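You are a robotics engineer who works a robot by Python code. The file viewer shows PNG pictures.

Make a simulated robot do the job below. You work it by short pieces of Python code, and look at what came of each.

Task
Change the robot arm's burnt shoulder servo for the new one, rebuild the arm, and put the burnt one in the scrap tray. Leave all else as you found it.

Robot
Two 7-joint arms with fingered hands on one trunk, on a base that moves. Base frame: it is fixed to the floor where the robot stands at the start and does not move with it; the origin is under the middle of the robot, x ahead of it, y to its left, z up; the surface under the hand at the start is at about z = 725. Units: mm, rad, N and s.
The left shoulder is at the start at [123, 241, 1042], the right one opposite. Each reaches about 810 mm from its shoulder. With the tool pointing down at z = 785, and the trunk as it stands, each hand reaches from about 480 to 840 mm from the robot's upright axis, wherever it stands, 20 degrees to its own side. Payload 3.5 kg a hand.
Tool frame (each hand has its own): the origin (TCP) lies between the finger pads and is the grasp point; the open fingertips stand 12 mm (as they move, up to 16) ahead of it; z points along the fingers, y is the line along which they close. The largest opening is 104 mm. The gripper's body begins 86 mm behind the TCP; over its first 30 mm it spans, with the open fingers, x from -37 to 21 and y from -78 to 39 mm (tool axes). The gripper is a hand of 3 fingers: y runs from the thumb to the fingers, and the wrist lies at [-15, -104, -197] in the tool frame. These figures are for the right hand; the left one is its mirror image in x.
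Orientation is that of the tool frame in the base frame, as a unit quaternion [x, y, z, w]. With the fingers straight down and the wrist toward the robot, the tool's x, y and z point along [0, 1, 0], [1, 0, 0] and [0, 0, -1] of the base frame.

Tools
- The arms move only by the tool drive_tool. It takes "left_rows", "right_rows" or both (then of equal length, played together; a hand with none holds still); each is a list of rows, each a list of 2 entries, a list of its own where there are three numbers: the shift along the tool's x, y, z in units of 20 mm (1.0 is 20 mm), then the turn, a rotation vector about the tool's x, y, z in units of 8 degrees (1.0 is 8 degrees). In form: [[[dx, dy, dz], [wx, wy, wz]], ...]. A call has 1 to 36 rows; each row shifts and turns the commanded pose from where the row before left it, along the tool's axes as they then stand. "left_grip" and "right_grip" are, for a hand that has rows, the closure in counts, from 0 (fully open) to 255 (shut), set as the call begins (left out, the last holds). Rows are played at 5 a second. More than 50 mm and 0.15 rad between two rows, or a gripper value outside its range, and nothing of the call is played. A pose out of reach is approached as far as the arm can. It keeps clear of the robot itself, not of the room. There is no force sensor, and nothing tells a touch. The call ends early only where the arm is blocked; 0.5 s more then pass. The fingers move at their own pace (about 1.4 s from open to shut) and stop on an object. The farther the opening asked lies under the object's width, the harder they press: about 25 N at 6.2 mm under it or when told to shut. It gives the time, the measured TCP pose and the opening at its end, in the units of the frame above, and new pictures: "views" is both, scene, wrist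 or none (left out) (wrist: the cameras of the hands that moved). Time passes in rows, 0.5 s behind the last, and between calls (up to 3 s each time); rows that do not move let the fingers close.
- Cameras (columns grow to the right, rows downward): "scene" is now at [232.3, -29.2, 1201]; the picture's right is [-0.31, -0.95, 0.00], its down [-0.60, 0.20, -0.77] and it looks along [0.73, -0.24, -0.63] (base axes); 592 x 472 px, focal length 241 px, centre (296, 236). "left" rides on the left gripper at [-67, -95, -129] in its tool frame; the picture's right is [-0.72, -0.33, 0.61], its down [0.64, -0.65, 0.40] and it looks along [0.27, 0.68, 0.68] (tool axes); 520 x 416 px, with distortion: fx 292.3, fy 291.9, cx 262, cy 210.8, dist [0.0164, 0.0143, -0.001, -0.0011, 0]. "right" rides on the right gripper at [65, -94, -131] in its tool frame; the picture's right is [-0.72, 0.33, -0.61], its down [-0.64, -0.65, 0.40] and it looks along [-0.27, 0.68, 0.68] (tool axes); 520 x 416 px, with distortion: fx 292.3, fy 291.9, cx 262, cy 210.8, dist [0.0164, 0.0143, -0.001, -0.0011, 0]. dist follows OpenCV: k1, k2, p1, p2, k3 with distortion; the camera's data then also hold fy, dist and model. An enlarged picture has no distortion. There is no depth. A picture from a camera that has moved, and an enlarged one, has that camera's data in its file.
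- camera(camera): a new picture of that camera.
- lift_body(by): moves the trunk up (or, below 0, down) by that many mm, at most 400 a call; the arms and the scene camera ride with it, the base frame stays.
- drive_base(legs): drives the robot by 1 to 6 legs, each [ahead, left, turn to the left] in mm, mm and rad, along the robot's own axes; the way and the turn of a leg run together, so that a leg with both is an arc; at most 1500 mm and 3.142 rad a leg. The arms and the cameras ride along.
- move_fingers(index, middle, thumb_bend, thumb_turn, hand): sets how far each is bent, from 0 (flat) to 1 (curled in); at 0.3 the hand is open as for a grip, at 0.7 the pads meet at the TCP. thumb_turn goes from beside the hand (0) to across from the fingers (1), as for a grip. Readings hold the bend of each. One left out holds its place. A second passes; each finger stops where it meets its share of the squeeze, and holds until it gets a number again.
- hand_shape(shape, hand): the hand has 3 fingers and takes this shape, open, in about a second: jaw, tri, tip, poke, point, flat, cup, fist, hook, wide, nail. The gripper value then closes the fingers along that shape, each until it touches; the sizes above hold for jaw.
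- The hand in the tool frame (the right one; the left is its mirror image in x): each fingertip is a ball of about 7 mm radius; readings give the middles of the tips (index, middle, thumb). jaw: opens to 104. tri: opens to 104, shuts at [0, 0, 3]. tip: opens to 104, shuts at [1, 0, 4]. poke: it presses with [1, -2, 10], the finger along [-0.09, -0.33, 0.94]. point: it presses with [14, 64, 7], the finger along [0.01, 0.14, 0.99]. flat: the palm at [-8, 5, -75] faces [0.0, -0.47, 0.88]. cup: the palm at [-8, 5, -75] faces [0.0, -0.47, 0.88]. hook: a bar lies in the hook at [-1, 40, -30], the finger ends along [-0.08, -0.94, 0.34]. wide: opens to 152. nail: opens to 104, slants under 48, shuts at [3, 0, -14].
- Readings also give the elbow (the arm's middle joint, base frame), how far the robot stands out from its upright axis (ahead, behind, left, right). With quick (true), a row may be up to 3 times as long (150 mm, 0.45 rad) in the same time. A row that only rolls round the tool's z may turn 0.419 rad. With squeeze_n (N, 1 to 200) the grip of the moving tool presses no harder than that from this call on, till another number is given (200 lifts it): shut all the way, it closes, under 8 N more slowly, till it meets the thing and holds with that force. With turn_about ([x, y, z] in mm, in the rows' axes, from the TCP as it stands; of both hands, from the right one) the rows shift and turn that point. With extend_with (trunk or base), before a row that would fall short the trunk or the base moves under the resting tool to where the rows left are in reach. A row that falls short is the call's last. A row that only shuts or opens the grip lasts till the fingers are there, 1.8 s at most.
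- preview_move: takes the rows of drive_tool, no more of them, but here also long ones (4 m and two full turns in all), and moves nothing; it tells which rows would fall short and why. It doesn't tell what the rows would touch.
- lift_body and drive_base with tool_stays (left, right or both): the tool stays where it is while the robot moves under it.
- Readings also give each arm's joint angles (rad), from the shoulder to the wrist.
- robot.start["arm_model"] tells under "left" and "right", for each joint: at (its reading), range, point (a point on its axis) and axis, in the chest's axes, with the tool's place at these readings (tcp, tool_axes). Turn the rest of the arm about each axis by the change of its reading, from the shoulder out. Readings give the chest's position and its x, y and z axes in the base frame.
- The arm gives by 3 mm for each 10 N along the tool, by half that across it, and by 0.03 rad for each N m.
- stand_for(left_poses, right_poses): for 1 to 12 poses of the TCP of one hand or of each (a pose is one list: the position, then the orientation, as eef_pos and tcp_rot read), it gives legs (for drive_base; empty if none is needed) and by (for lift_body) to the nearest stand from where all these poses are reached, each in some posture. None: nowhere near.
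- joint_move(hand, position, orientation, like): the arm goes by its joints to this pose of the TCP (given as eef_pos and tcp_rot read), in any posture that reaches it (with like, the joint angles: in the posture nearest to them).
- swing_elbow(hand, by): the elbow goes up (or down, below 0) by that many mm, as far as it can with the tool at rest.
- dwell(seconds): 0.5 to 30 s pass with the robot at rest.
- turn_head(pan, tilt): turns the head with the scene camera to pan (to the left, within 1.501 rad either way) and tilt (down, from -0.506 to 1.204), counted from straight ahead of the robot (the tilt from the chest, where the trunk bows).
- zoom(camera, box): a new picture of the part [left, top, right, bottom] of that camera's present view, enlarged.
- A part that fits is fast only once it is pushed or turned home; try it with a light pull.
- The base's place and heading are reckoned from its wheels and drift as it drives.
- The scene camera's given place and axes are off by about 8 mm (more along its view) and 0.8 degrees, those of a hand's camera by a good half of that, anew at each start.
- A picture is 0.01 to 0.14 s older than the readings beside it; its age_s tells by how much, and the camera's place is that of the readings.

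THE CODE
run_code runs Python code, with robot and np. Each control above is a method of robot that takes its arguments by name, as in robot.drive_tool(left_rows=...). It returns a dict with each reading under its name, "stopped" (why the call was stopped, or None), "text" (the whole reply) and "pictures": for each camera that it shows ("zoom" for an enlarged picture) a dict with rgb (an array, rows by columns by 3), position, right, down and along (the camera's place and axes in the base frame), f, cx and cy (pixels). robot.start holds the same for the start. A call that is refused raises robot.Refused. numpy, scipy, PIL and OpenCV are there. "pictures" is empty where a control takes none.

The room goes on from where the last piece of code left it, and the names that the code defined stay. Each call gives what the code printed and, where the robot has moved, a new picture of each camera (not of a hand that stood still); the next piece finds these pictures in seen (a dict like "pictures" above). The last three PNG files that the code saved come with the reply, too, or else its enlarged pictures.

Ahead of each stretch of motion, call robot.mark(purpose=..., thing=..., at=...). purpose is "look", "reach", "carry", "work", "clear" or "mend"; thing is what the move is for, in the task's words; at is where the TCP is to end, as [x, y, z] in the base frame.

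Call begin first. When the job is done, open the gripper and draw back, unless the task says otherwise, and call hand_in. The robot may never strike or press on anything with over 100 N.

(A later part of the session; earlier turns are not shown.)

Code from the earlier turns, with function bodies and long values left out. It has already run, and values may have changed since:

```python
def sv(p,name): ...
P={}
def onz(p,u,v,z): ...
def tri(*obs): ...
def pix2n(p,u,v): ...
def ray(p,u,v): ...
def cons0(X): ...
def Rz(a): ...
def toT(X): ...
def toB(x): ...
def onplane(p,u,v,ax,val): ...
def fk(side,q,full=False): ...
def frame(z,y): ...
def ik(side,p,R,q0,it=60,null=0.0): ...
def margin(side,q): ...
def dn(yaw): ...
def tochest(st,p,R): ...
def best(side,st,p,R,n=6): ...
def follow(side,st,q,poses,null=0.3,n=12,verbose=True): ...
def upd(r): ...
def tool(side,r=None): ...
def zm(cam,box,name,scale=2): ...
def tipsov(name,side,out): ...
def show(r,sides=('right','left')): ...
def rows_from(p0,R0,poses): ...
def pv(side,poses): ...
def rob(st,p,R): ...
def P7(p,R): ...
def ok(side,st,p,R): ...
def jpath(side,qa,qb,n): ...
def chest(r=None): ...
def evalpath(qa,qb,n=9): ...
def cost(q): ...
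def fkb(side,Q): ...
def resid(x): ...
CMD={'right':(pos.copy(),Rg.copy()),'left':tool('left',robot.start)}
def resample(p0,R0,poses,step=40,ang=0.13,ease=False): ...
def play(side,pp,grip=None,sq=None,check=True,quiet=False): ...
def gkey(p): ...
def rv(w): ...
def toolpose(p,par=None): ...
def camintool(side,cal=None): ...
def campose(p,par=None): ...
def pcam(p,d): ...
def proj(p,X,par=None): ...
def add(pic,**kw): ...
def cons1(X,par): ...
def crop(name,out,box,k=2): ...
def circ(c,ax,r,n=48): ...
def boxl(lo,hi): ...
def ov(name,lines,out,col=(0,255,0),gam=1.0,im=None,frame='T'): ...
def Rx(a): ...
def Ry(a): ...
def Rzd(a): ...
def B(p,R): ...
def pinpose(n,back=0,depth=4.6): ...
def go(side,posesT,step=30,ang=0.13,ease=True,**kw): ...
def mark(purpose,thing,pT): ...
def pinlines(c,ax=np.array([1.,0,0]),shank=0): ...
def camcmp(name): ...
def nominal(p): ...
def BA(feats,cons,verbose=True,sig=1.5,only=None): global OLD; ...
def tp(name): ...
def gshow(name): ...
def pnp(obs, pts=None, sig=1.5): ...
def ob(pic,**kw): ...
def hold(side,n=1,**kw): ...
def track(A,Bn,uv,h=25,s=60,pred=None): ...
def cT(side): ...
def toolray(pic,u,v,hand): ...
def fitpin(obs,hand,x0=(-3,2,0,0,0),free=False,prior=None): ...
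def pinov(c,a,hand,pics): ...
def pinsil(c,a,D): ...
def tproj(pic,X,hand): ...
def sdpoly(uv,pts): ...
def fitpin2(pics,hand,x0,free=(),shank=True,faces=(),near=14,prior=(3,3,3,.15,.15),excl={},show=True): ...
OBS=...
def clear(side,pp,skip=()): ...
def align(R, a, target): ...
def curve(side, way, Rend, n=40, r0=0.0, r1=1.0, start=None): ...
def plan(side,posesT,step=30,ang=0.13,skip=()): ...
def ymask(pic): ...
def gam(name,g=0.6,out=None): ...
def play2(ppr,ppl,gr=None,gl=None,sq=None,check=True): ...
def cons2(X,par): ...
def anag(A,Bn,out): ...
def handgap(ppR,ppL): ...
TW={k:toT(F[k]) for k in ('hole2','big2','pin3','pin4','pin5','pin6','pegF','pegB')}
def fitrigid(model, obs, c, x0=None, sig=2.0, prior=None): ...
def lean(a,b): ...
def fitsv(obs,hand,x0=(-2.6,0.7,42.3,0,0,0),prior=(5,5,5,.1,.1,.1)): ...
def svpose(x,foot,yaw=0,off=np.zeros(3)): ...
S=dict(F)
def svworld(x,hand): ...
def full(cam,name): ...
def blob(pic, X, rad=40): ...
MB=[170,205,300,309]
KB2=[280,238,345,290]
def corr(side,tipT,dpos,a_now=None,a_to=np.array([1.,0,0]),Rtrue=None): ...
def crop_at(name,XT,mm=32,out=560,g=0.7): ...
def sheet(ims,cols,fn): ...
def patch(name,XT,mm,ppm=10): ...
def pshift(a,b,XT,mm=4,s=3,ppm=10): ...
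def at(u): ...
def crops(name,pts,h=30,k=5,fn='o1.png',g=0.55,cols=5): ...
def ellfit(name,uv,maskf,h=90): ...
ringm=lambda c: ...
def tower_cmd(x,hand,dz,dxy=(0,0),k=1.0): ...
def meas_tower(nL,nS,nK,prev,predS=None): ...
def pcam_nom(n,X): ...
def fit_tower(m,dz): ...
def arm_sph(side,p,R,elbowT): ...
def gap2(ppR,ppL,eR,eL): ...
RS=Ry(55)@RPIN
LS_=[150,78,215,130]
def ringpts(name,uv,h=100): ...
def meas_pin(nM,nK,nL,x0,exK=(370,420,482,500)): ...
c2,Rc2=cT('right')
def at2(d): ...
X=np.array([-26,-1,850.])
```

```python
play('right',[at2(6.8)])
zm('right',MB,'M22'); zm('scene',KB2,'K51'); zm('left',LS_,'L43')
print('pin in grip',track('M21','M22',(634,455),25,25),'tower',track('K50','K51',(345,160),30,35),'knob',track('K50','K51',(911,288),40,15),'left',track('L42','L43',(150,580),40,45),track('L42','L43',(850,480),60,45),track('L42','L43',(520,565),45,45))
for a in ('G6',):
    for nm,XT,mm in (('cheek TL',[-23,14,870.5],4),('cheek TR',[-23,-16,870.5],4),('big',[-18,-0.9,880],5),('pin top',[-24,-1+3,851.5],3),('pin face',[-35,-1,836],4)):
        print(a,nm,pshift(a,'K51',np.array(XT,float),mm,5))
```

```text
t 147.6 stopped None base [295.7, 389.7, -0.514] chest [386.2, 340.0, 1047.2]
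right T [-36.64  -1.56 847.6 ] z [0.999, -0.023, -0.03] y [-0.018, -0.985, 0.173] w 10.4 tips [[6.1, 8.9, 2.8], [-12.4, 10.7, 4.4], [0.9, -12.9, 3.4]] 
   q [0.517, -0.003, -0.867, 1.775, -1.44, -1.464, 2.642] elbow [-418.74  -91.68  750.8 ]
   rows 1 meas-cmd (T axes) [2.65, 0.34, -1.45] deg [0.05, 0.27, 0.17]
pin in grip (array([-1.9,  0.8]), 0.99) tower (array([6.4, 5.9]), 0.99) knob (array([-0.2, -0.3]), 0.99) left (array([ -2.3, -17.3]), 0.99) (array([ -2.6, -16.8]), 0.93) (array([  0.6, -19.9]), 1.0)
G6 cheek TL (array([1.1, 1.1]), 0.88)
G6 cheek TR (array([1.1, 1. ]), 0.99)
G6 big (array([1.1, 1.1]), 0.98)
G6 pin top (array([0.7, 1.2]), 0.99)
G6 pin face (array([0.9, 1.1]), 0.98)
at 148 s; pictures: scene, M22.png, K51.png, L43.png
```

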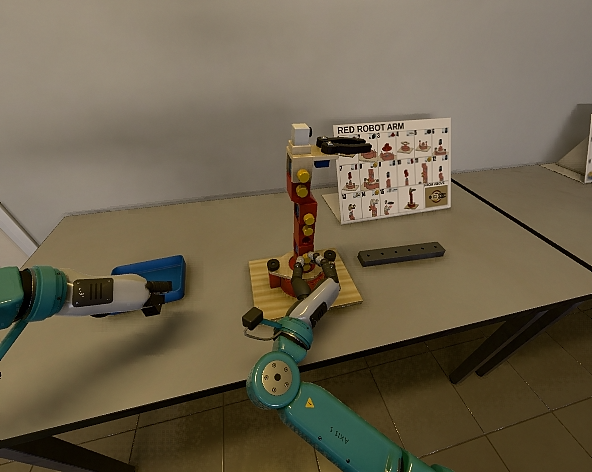

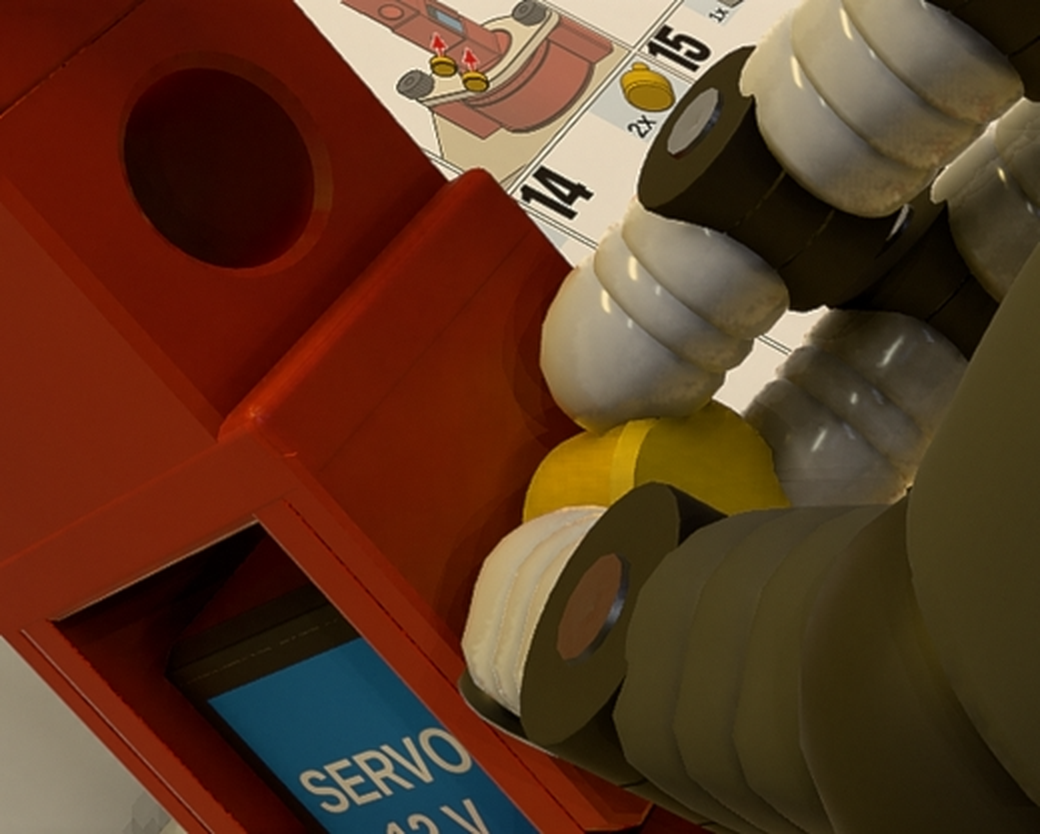

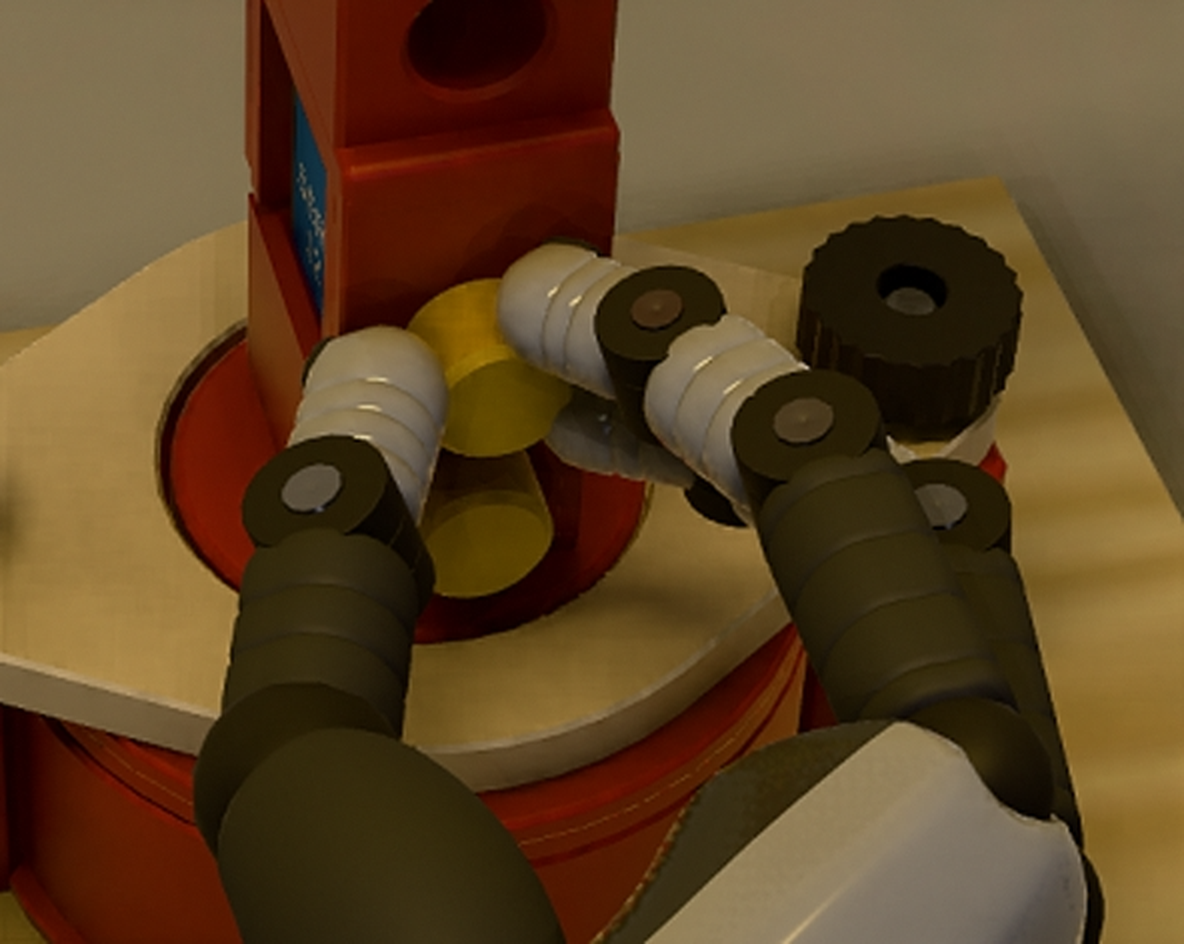

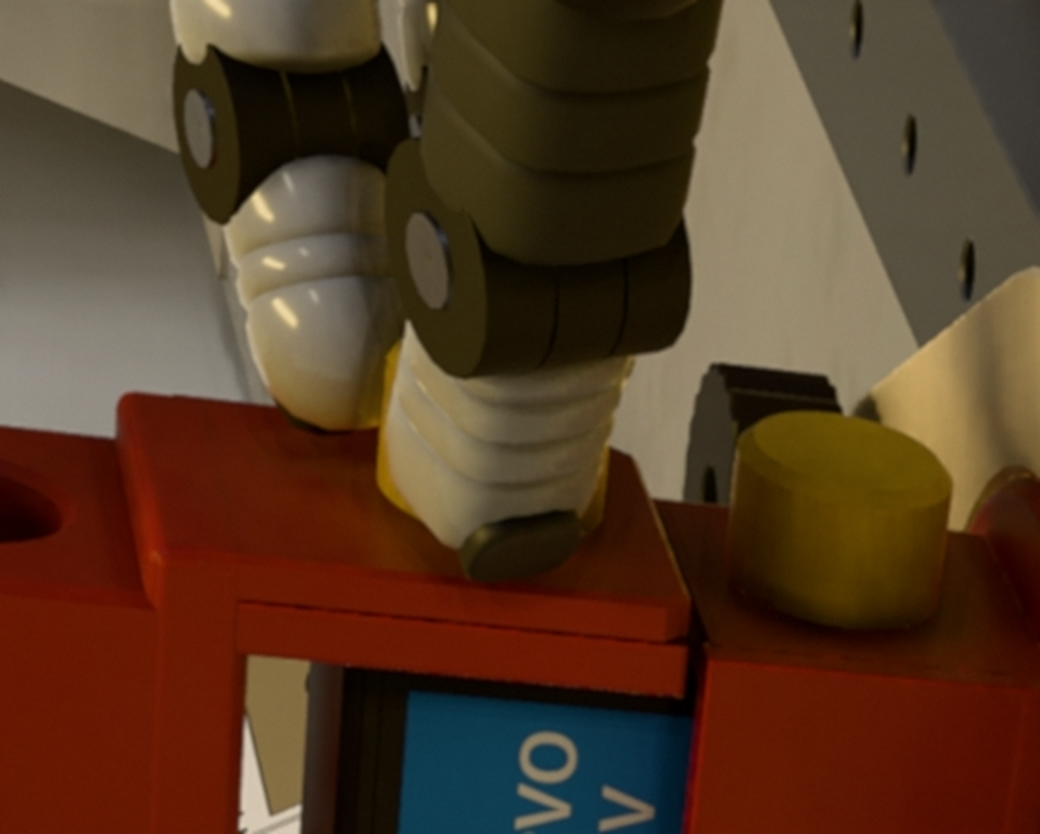

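```python
c3,R3=cT('right'); AWAY=np.array([-125,-70,885.])
bk=(c3+[-30,0,1],R3)
wy=curve('right',[[-95,-22,858],AWAY],Ry(20)@R3,n=20,start=bk)
pR=[CMD['right'],B(c3+[0.5,0,0],R3)]+resample(*B(c3+[0.5,0,0],R3),[B(*x) for x in [bk]+wy],step=24,ang=0.1,ease=True)
clear('right',pR[4:]); print(len(pR),robot.preview_move(right_rows=rows_from(*CMD['right'],pR))['text'])
mark('clear','upper pin',AWAY)
play('right',pR,grip=165)
zm('scene',KB2,'K52'); zm('left',LS_,'L44'); zm('left',[220,200,480,408],'L45')
```

```text
clear {'tower': (20, 0, 0), 'base': (26, 0, 0)}
10 every row is in reach
right fingertips at the last pose, as now bent (base frame): [[650.0, -12.0, 890.0], [643.0, -14.0, 873.0], [656.0, 8.0, 882.0]]
t 151.3 stopped None base [295.7, 389.7, -0.515] chest [385.9, 340.1, 1047.6]
right T [-123.86  -66.76  883.7 ] z [0.929, -0.021, -0.369] y [0.045, -0.985, 0.169] w 35.7 tips [[6.2, 24.7, 4.2], [-10.5, 24.4, 4.6], [0.2, -26.3, 2.7]] 
   q [0.358, 0.075, -0.787, 2.396, -1.223, -1.646, 1.953] elbow [-468.54 -112.38  741.9 ]
   rows 10 meas-cmd (T axes) [1.14, 3.24, -1.3] deg [0.06, 0.19, 0.29]
at 151 s; pictures: scene, right, K52.png, L44.png, L45.png
```

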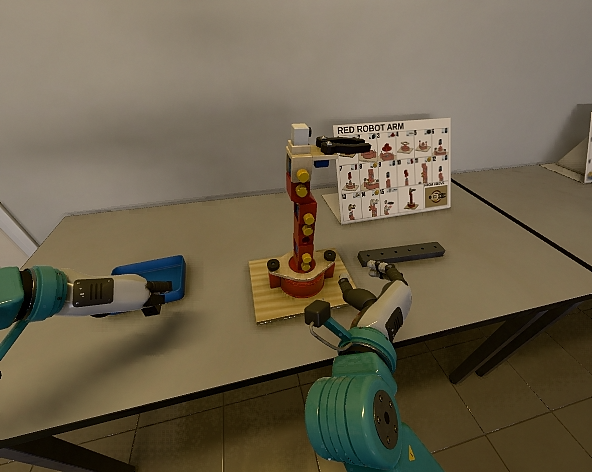

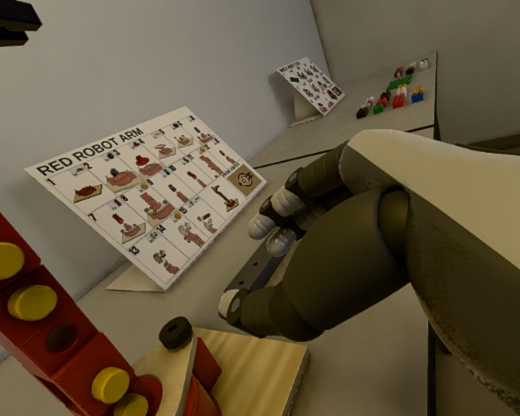

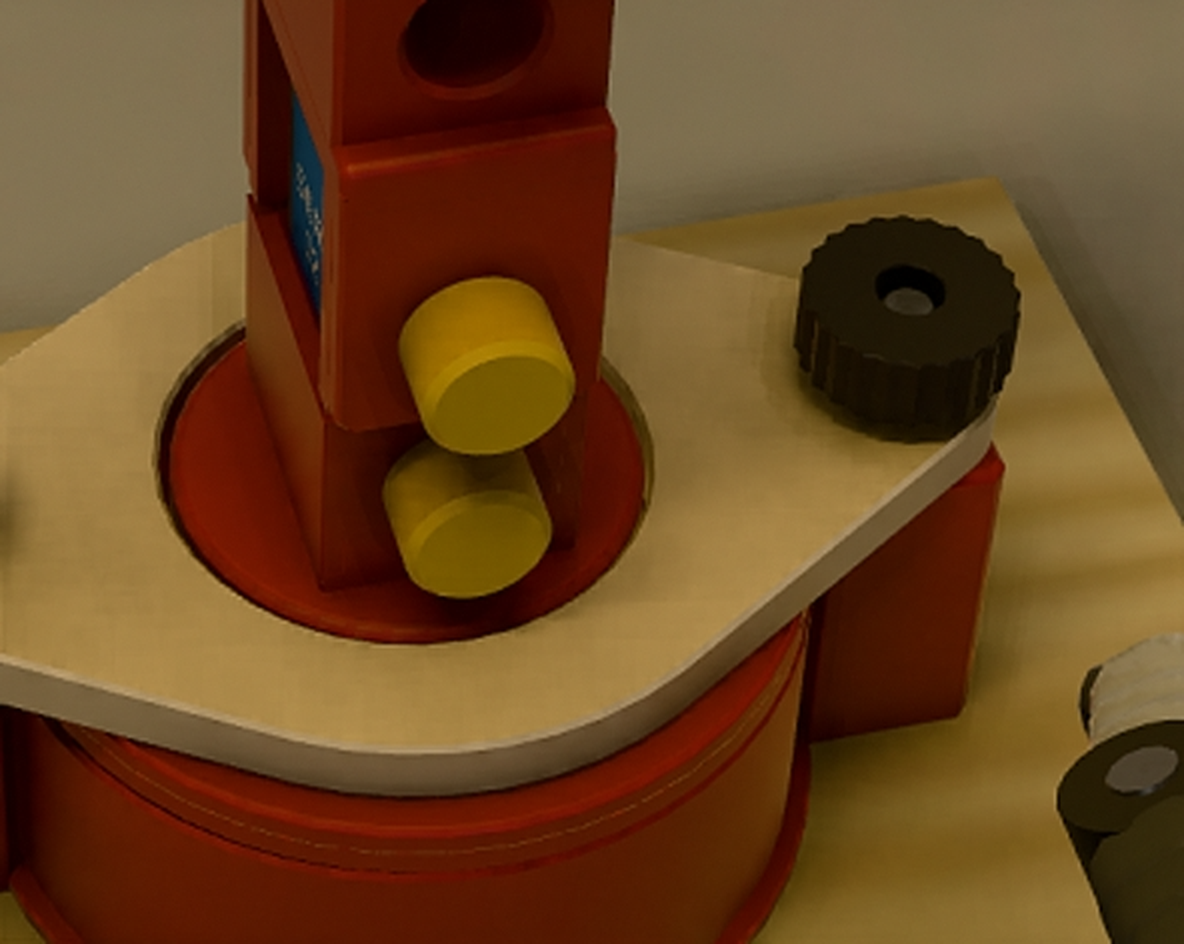

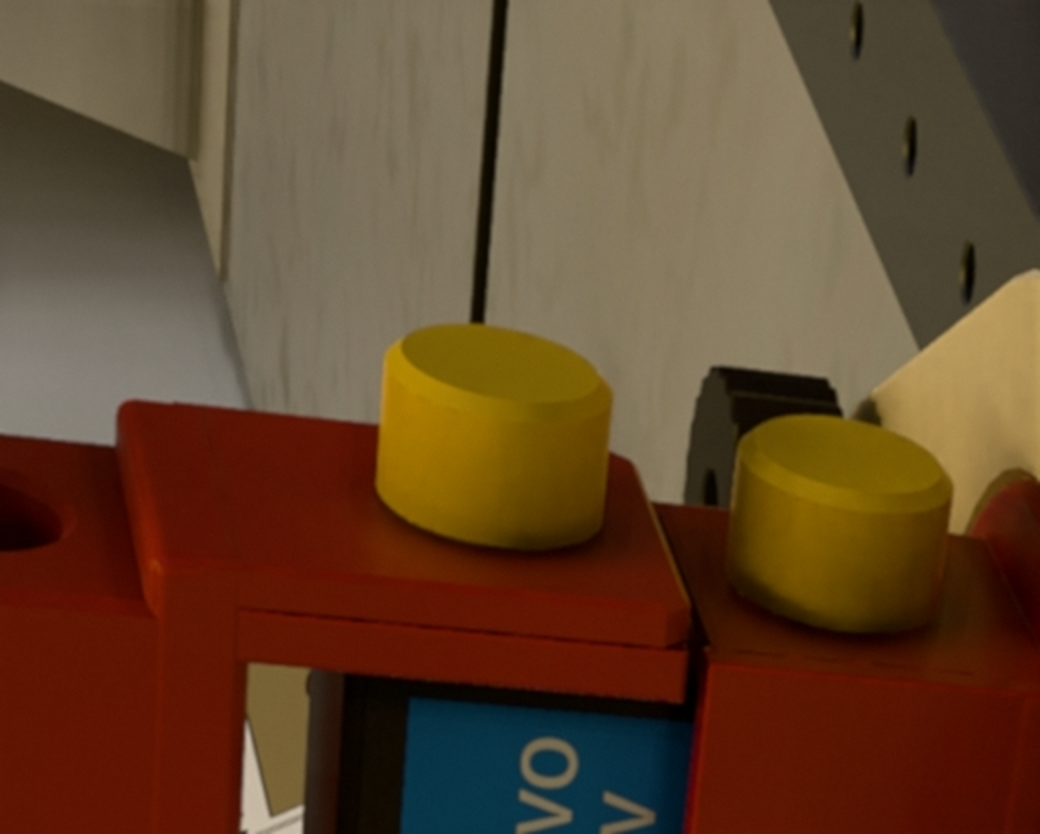

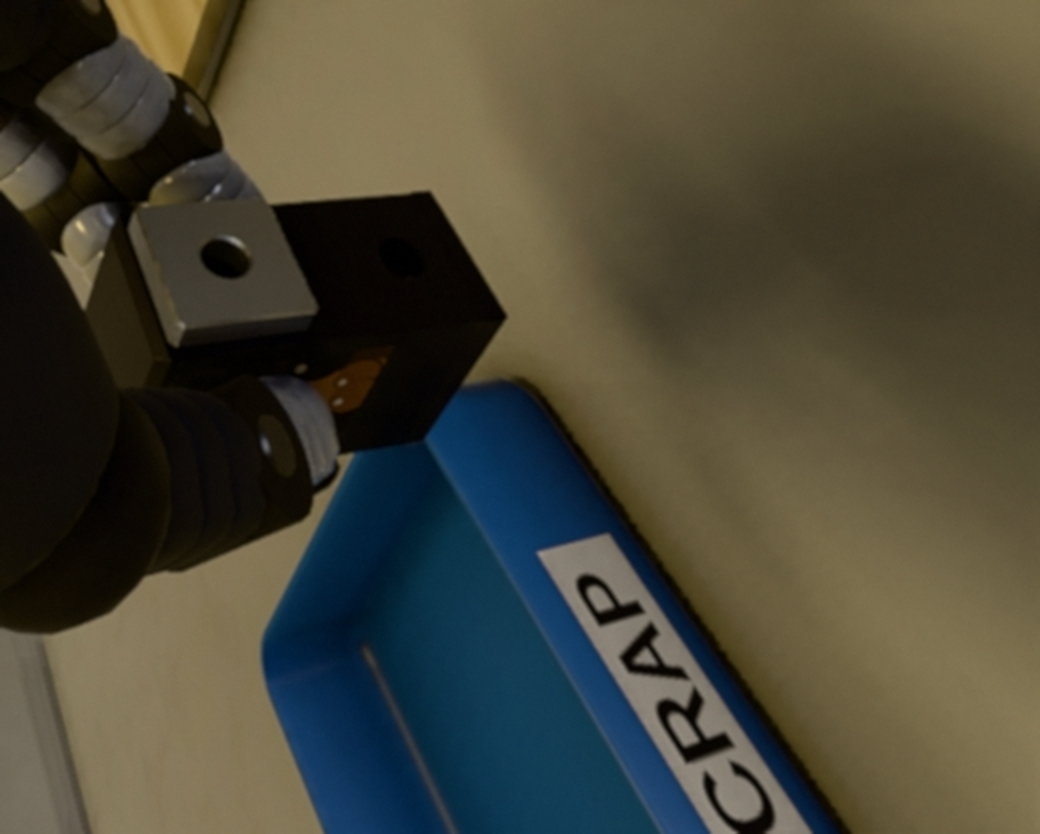

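```python
for nm,XT,mm in (('cheek TL',[-23,14,870.5],4),('cheek TR',[-23,-16,870.5],4),('big',[-18,-0.9,880],5),('pin2 top',[-24,-1+3,851.5],3),('pin2 face',[-35,-1,836],4),('pin1 face',[-31,-1,808],4),('skBL',toT(S['skBLt']),4)):
    print(nm,pshift('G6','K52',np.array(XT,float),mm,4))
print('label corners',tri(('L45',537,551),('K45',735,617)),tri(('L45',610,534),('K45',763,667)))
for a in ((('L45',537,551),('K45',735,617)),(('L45',610,534),('K45',763,667)),(('L45',365,648),('K45',962,270))): print(toT(tri(*a)[0]))
OBS['trayF']=([10,275,726],[22,438,760]); OBS['trayR']=([10,274,726],[135,288,760]); OBS['trayL']=([10,428,726],[135,444,760]); OBS['trayB']=([120,275,726],[136,444,760])
PUT=np.array([66,357,767.6])
wy=curve('left',[[10,332,833],PUT+[-8,-3,46],PUT+[0,0,14],PUT],RS,n=40)
pL=resample(*CMD['left'],[B(*x) for x in wy],step=22,ang=0.1,ease=True)
pL=pL[:-1]+[B(PUT+[0,0,2.5],RS),pL[-1]]
clear('left',pL); print([toT(p).round(0).tolist() for p,_ in pL]); print(robot.preview_move(left_rows=rows_from(*CMD['left'],pL))['text'])
```

```text
cheek TL (array([1. , 0.8]), 0.86)
cheek TR (array([0.9, 0.8]), 0.99)
big (array([0.9, 0.8]), 0.98)
pin2 top (array([0.8, 0.9]), 0.99)
pin2 face (array([0.8, 0.8]), 0.99)
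pin1 face (array([0.5, 0.8]), 0.99)
skBL (array([0.7, 0.6]), 0.99)
label corners (array([931.8 , 293.65, 751.83]), [0.4, 0.4]) (array([932.29, 293.9 , 733.65]), [0.1, 0.1])
[ 11.6  318.22 751.83]
[ 11.94 318.65 733.65]
[122.13 291.99 733.42]
clear {'table': (20, 11, 0), 'trayF': (21, 11, 3), 'trayR': (20, 11, 3), 'trayL': (40, 11, 1), 'trayB': (33, 10, 0)}
[[-49.0, 303.0, 835.0], [-37.0, 309.0, 835.0], [-19.0, 318.0, 834.0], [-2.0, 326.0, 834.0], [16.0, 335.0, 832.0], [33.0, 343.0, 828.0], [49.0, 350.0, 821.0], [61.0, 355.0, 807.0], [66.0, 357.0, 788.0], [66.0, 357.0, 774.0], [66.0, 357.0, 770.0], [66.0, 357.0, 768.0]]
every row is in reach
left fingertips at the last pose, as now bent (base frame): [[989.0, 293.0, 761.0], [1002.0, 287.0, 771.0], [1007.0, 322.0, 765.0]]
at 151 s; pictures: scene
```

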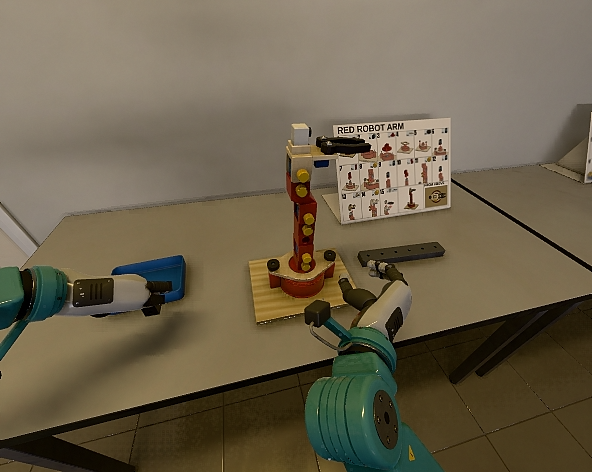

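```python
PUT=np.array([66,357,768.2]); pL=pL[:-2]+[B(PUT+[0,0,2.3],RS),B(PUT,RS)]
mark('carry','burnt servo (into the scrap tray)',PUT)
play('left',pL)
zm('left',[170,130,400,314],'L46'); zm('left',[220,200,480,408],'L47'); zm('scene',[92,230,212,326],'K53')
print(track('L36','L46',(490,618),45,40),track('L45','L47',(226,257),40,30))
```

```text
t 153.9 stopped None base [295.7, 389.7, -0.515] chest [386.0, 340.1, 1047.5]
left T [ 67.58 358.16 768.7 ] z [0.574, -0.003, -0.819] y [-0.004, -1.0, 0.001] w 19.5 tips [[-5.4, 15.1, 3.8], [11.1, 16.7, 3.9], [0.4, -18.0, 3.1]] 
   q [1.457, 1.023, -1.337, 1.56, 1.749, -0.656, -1.379] elbow [-273.58  598.28  975.6 ]
   rows 12 meas-cmd (T axes) [1.58, 1.16, 0.5] deg [-0.07, -0.03, -0.24]
(array([-11.1,  -7.8]), 0.93) (array([-0.5,  2.7]), 0.93)
at 154 s; pictures: scene, left, L46.png, L47.png, K53.png
```

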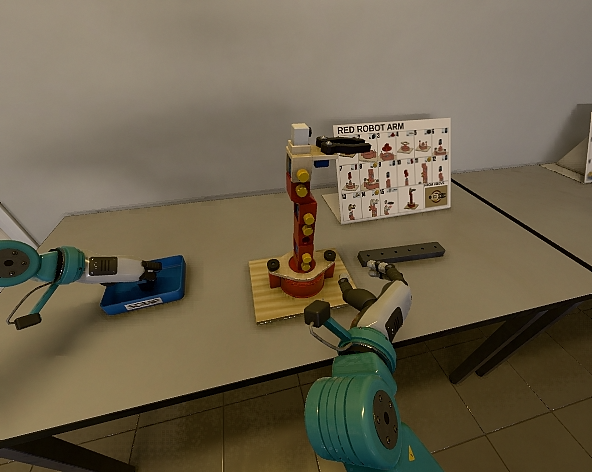

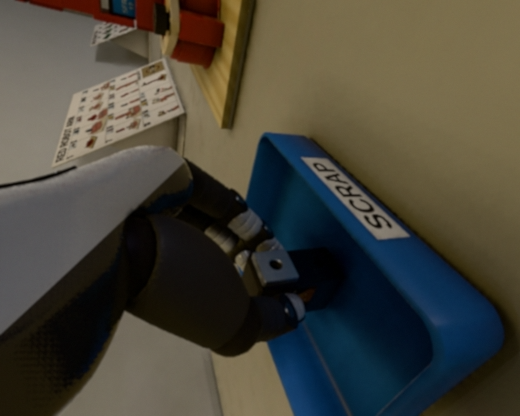

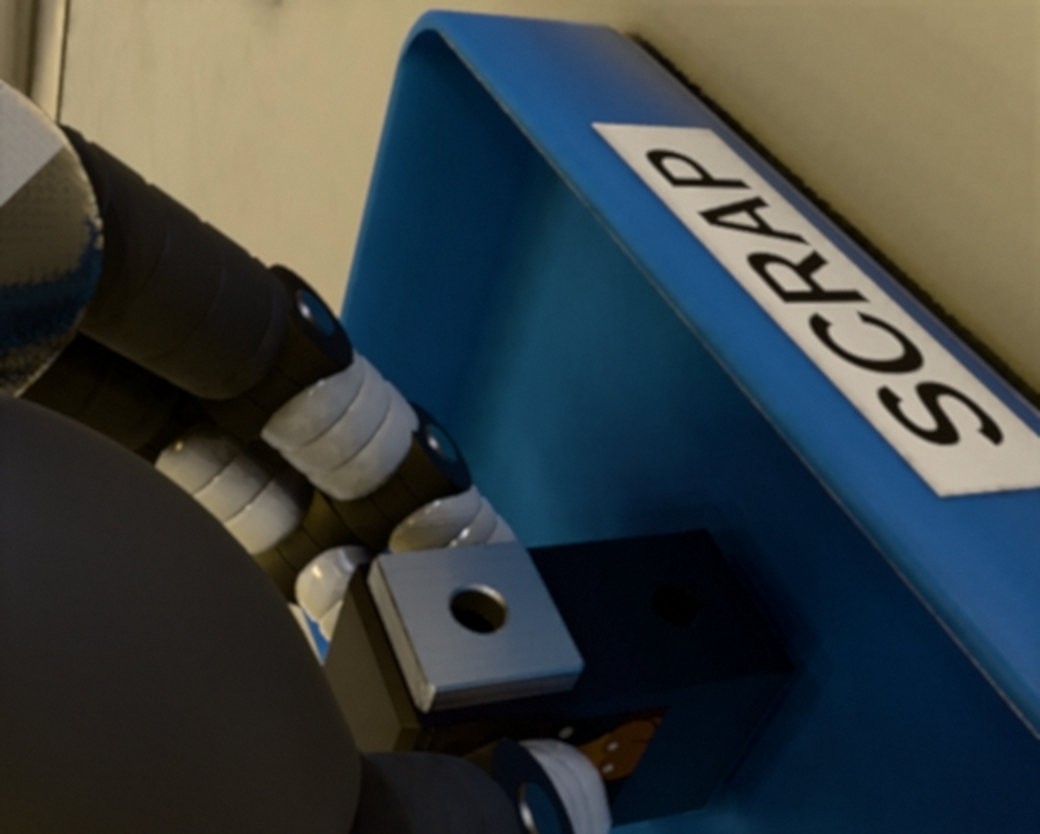

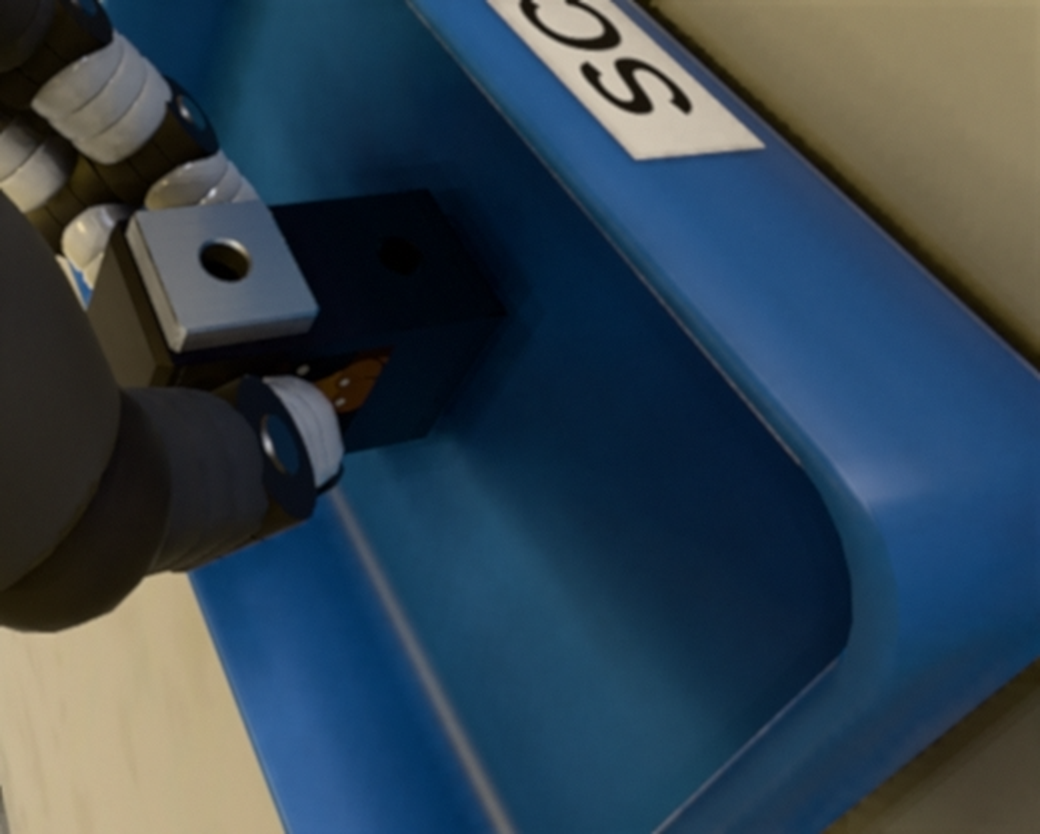

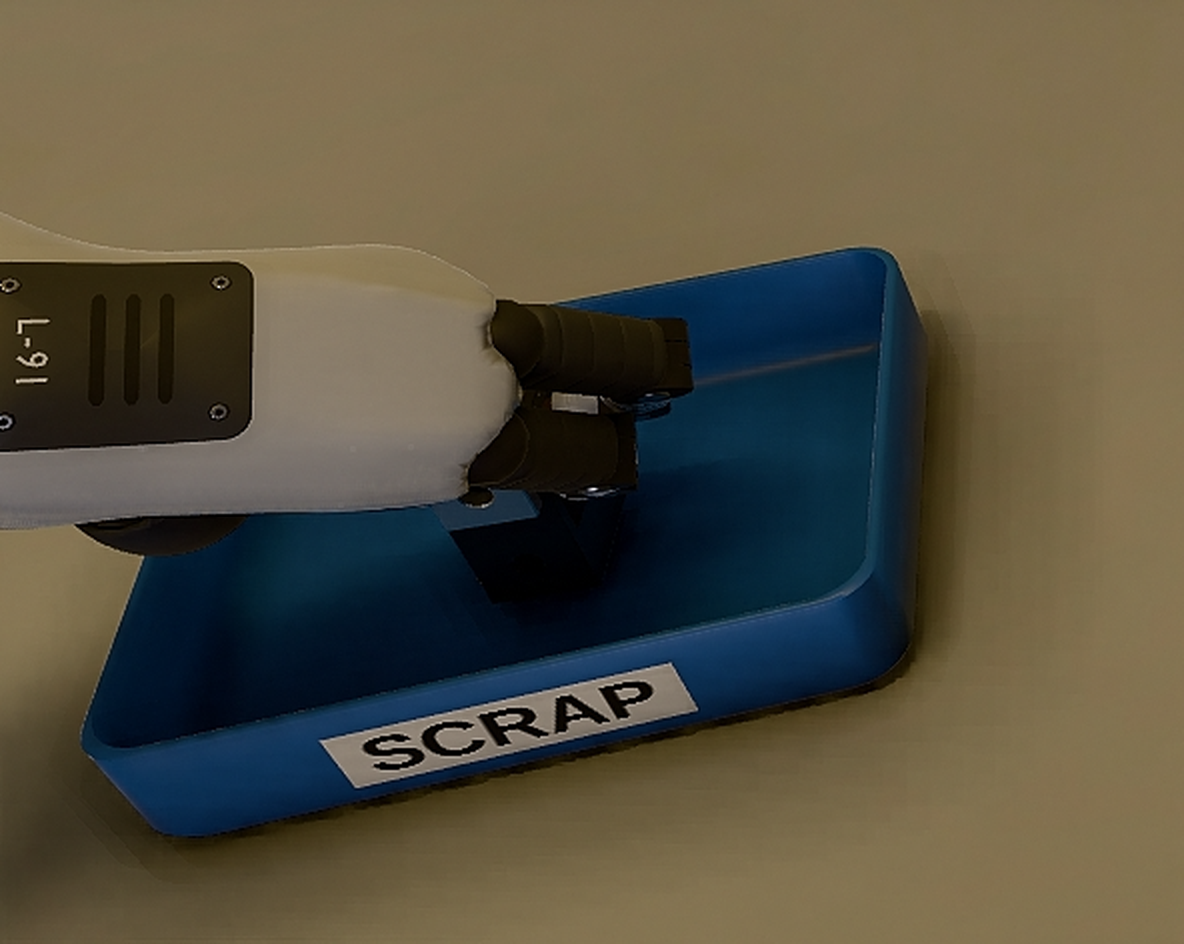

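```python
cl,Rl=cT('left'); END=np.array([-50,345,885.])
pL=[CMD['left'],CMD['left']]+resample(*CMD['left'],[B(cl-Rl[:,2]*55,Rl),B(END,Rl)],step=28,ang=0.1,ease=True)
clear('left',pL)
mark('clear','burnt servo',END)
play('left',pL,grip=120)
zm('scene',[92,230,212,326],'K54'); gam('K54',0.7); zm('scene',[230,110,390,330],'K55'); zm('left',[220,200,520,416],'L48'); gam('L48',0.7)
```

```text
clear {'table': (20, 0, 0), 'trayF': (21, 0, 3), 'trayR': (21, 1, 3), 'trayL': (40, 0, 1), 'trayB': (33, 0, 0)}
t 157.6 stopped None base [295.7, 389.7, -0.515] chest [385.8, 340.1, 1047.8]
left T [-50.31 346.57 886.3 ] z [0.574, -0.003, -0.819] y [-0.004, -1.0, 0.001] w 53.3 tips [[-5.8, 34.3, 4.6], [11.5, 34.5, 4.0], [0.2, -35.4, 2.9]] 
   q [1.646, 1.344, -1.278, 2.161, 1.599, -0.808, -0.895] elbow [-343.67  648.45 1029.9 ]
   rows 10 meas-cmd (T axes) [-0.31, 1.57, 1.3] deg [-0.07, -0.03, -0.24]
at 158 s; pictures: scene, left, K54.png, K55.png, L48.png
```

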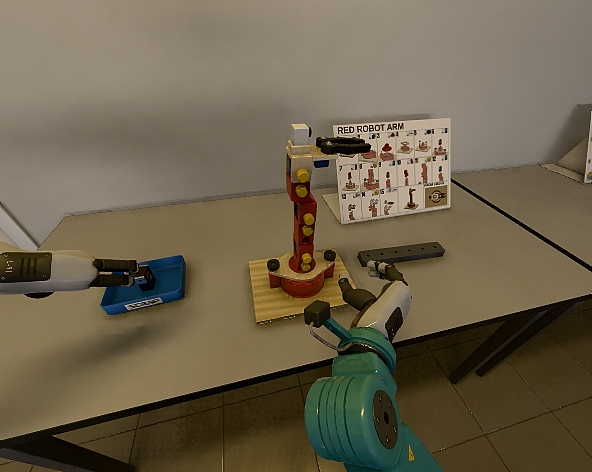

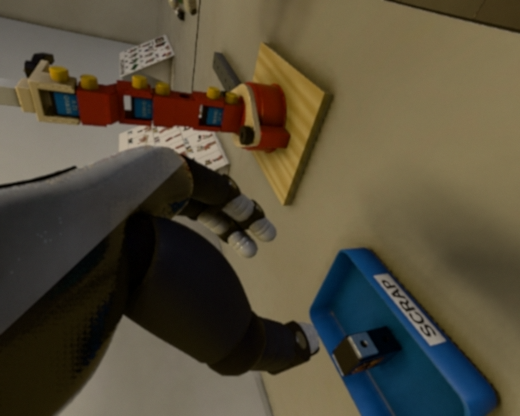

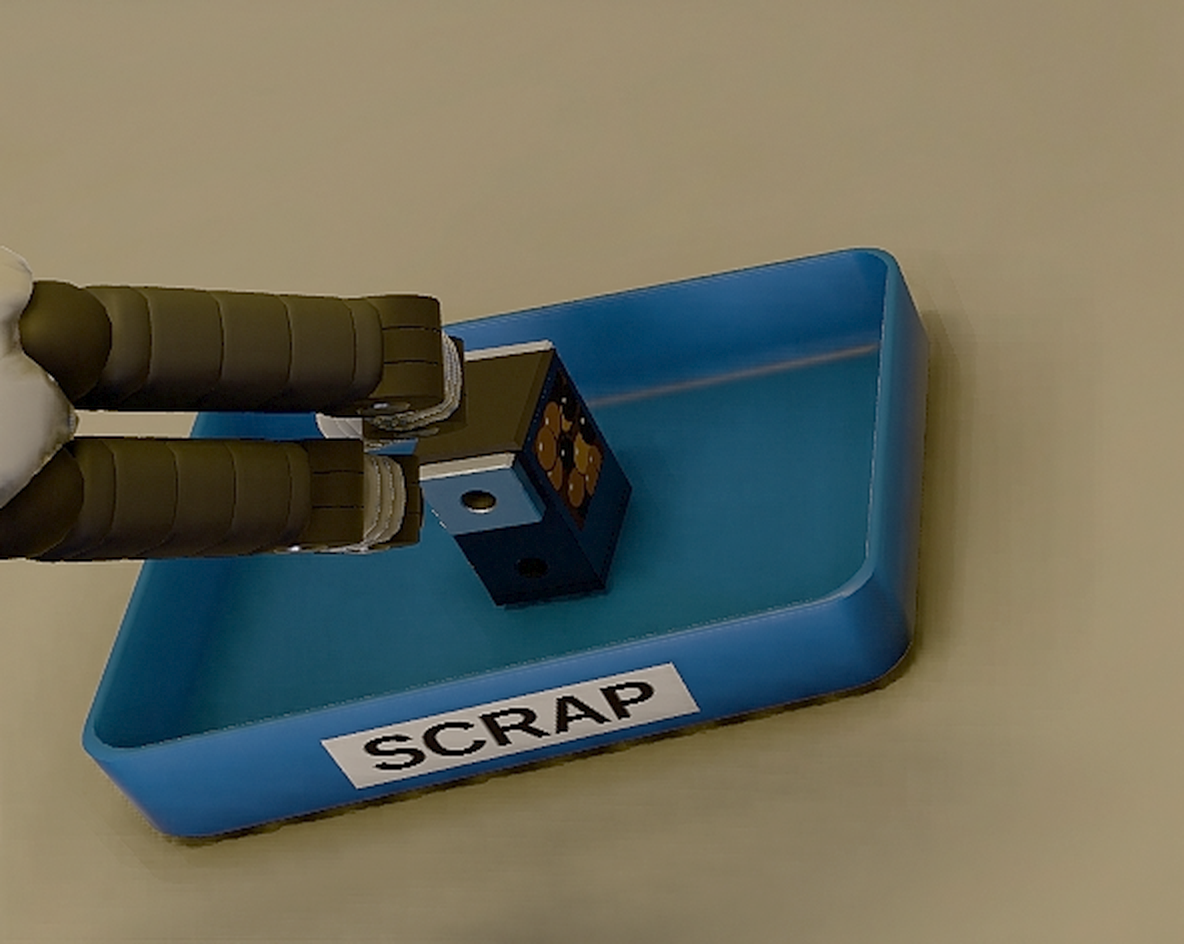

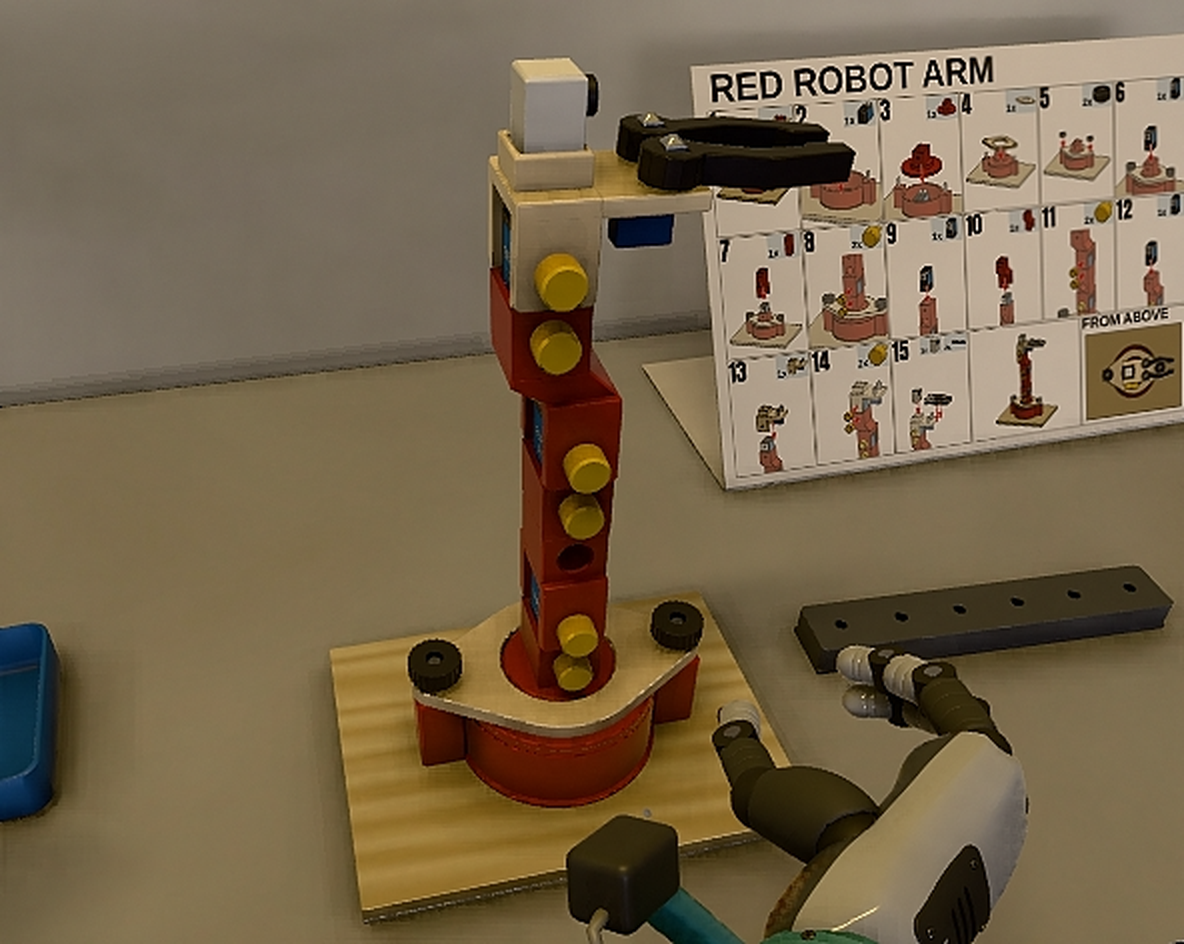

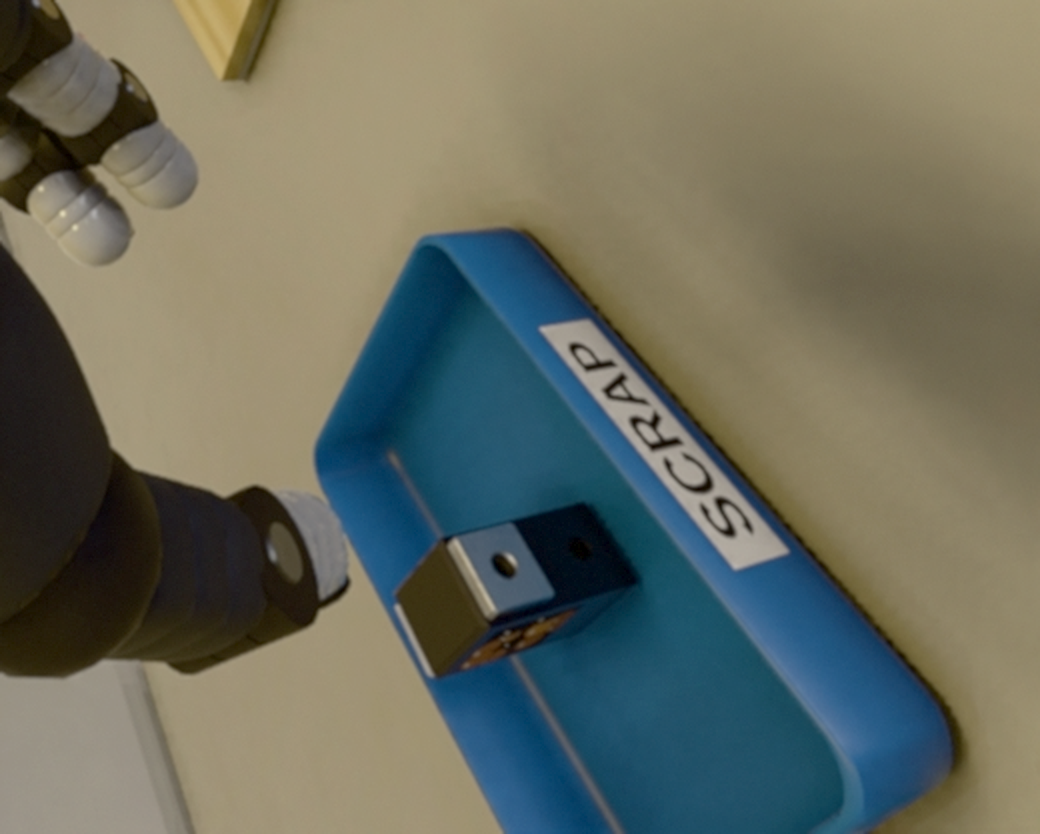

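```python
zm('scene',[255,112,385,216],'K56')
ref=[n for n in P if P[n]['cam']=='scene' and 18<P[n]['r']['t']<42]; print(ref)
for a in ('W0','K3','K4'):
    out=[]
    for k in ('pin3','pin4','pin5','pin6','pegF','pegB'):
        uv=proj(a,toB(TW[k])); w,h=P[a]['im'].size
        if 30<uv[0]<w-30 and 30<uv[1]<h-30: out.append((k,)+pshift(a,'K55',TW[k],9,6))
    print(a,out)
X=np.array([0,-20,950.])
sheet([crop_at(n,X,150,700,0.8) for n in ['W0','K55']],2,'o1.png')
zm('left',[0,30,300,170],'L49'); gam('L49',0.75)
```

```text
['G0', 'G1', 'G2', 'G3', 'G4', 'W0', 'G5', 'G6', 'G7', 'G8', 'G9', 'K0', 'K1', 'K2', 'K3', 'K4', 'K5']
W0 []
K3 [('pin3', array([0.4, 0. ]), 0.93), ('pin4', array([0.4, 0.1]), 0.95), ('pin5', array([0.4, 0.1]), 0.94), ('pin6', array([0.5, 0.2]), 0.95)]
K4 [('pin5', array([0.3, 0. ]), 0.94), ('pin6', array([0.4, 0.1]), 0.95), ('pegF', array([0.6, 0.1]), 0.93), ('pegB', array([0.6, 0.1]), 0.95)]
at 158 s; pictures: K56.png, o1.png, L49.png
```

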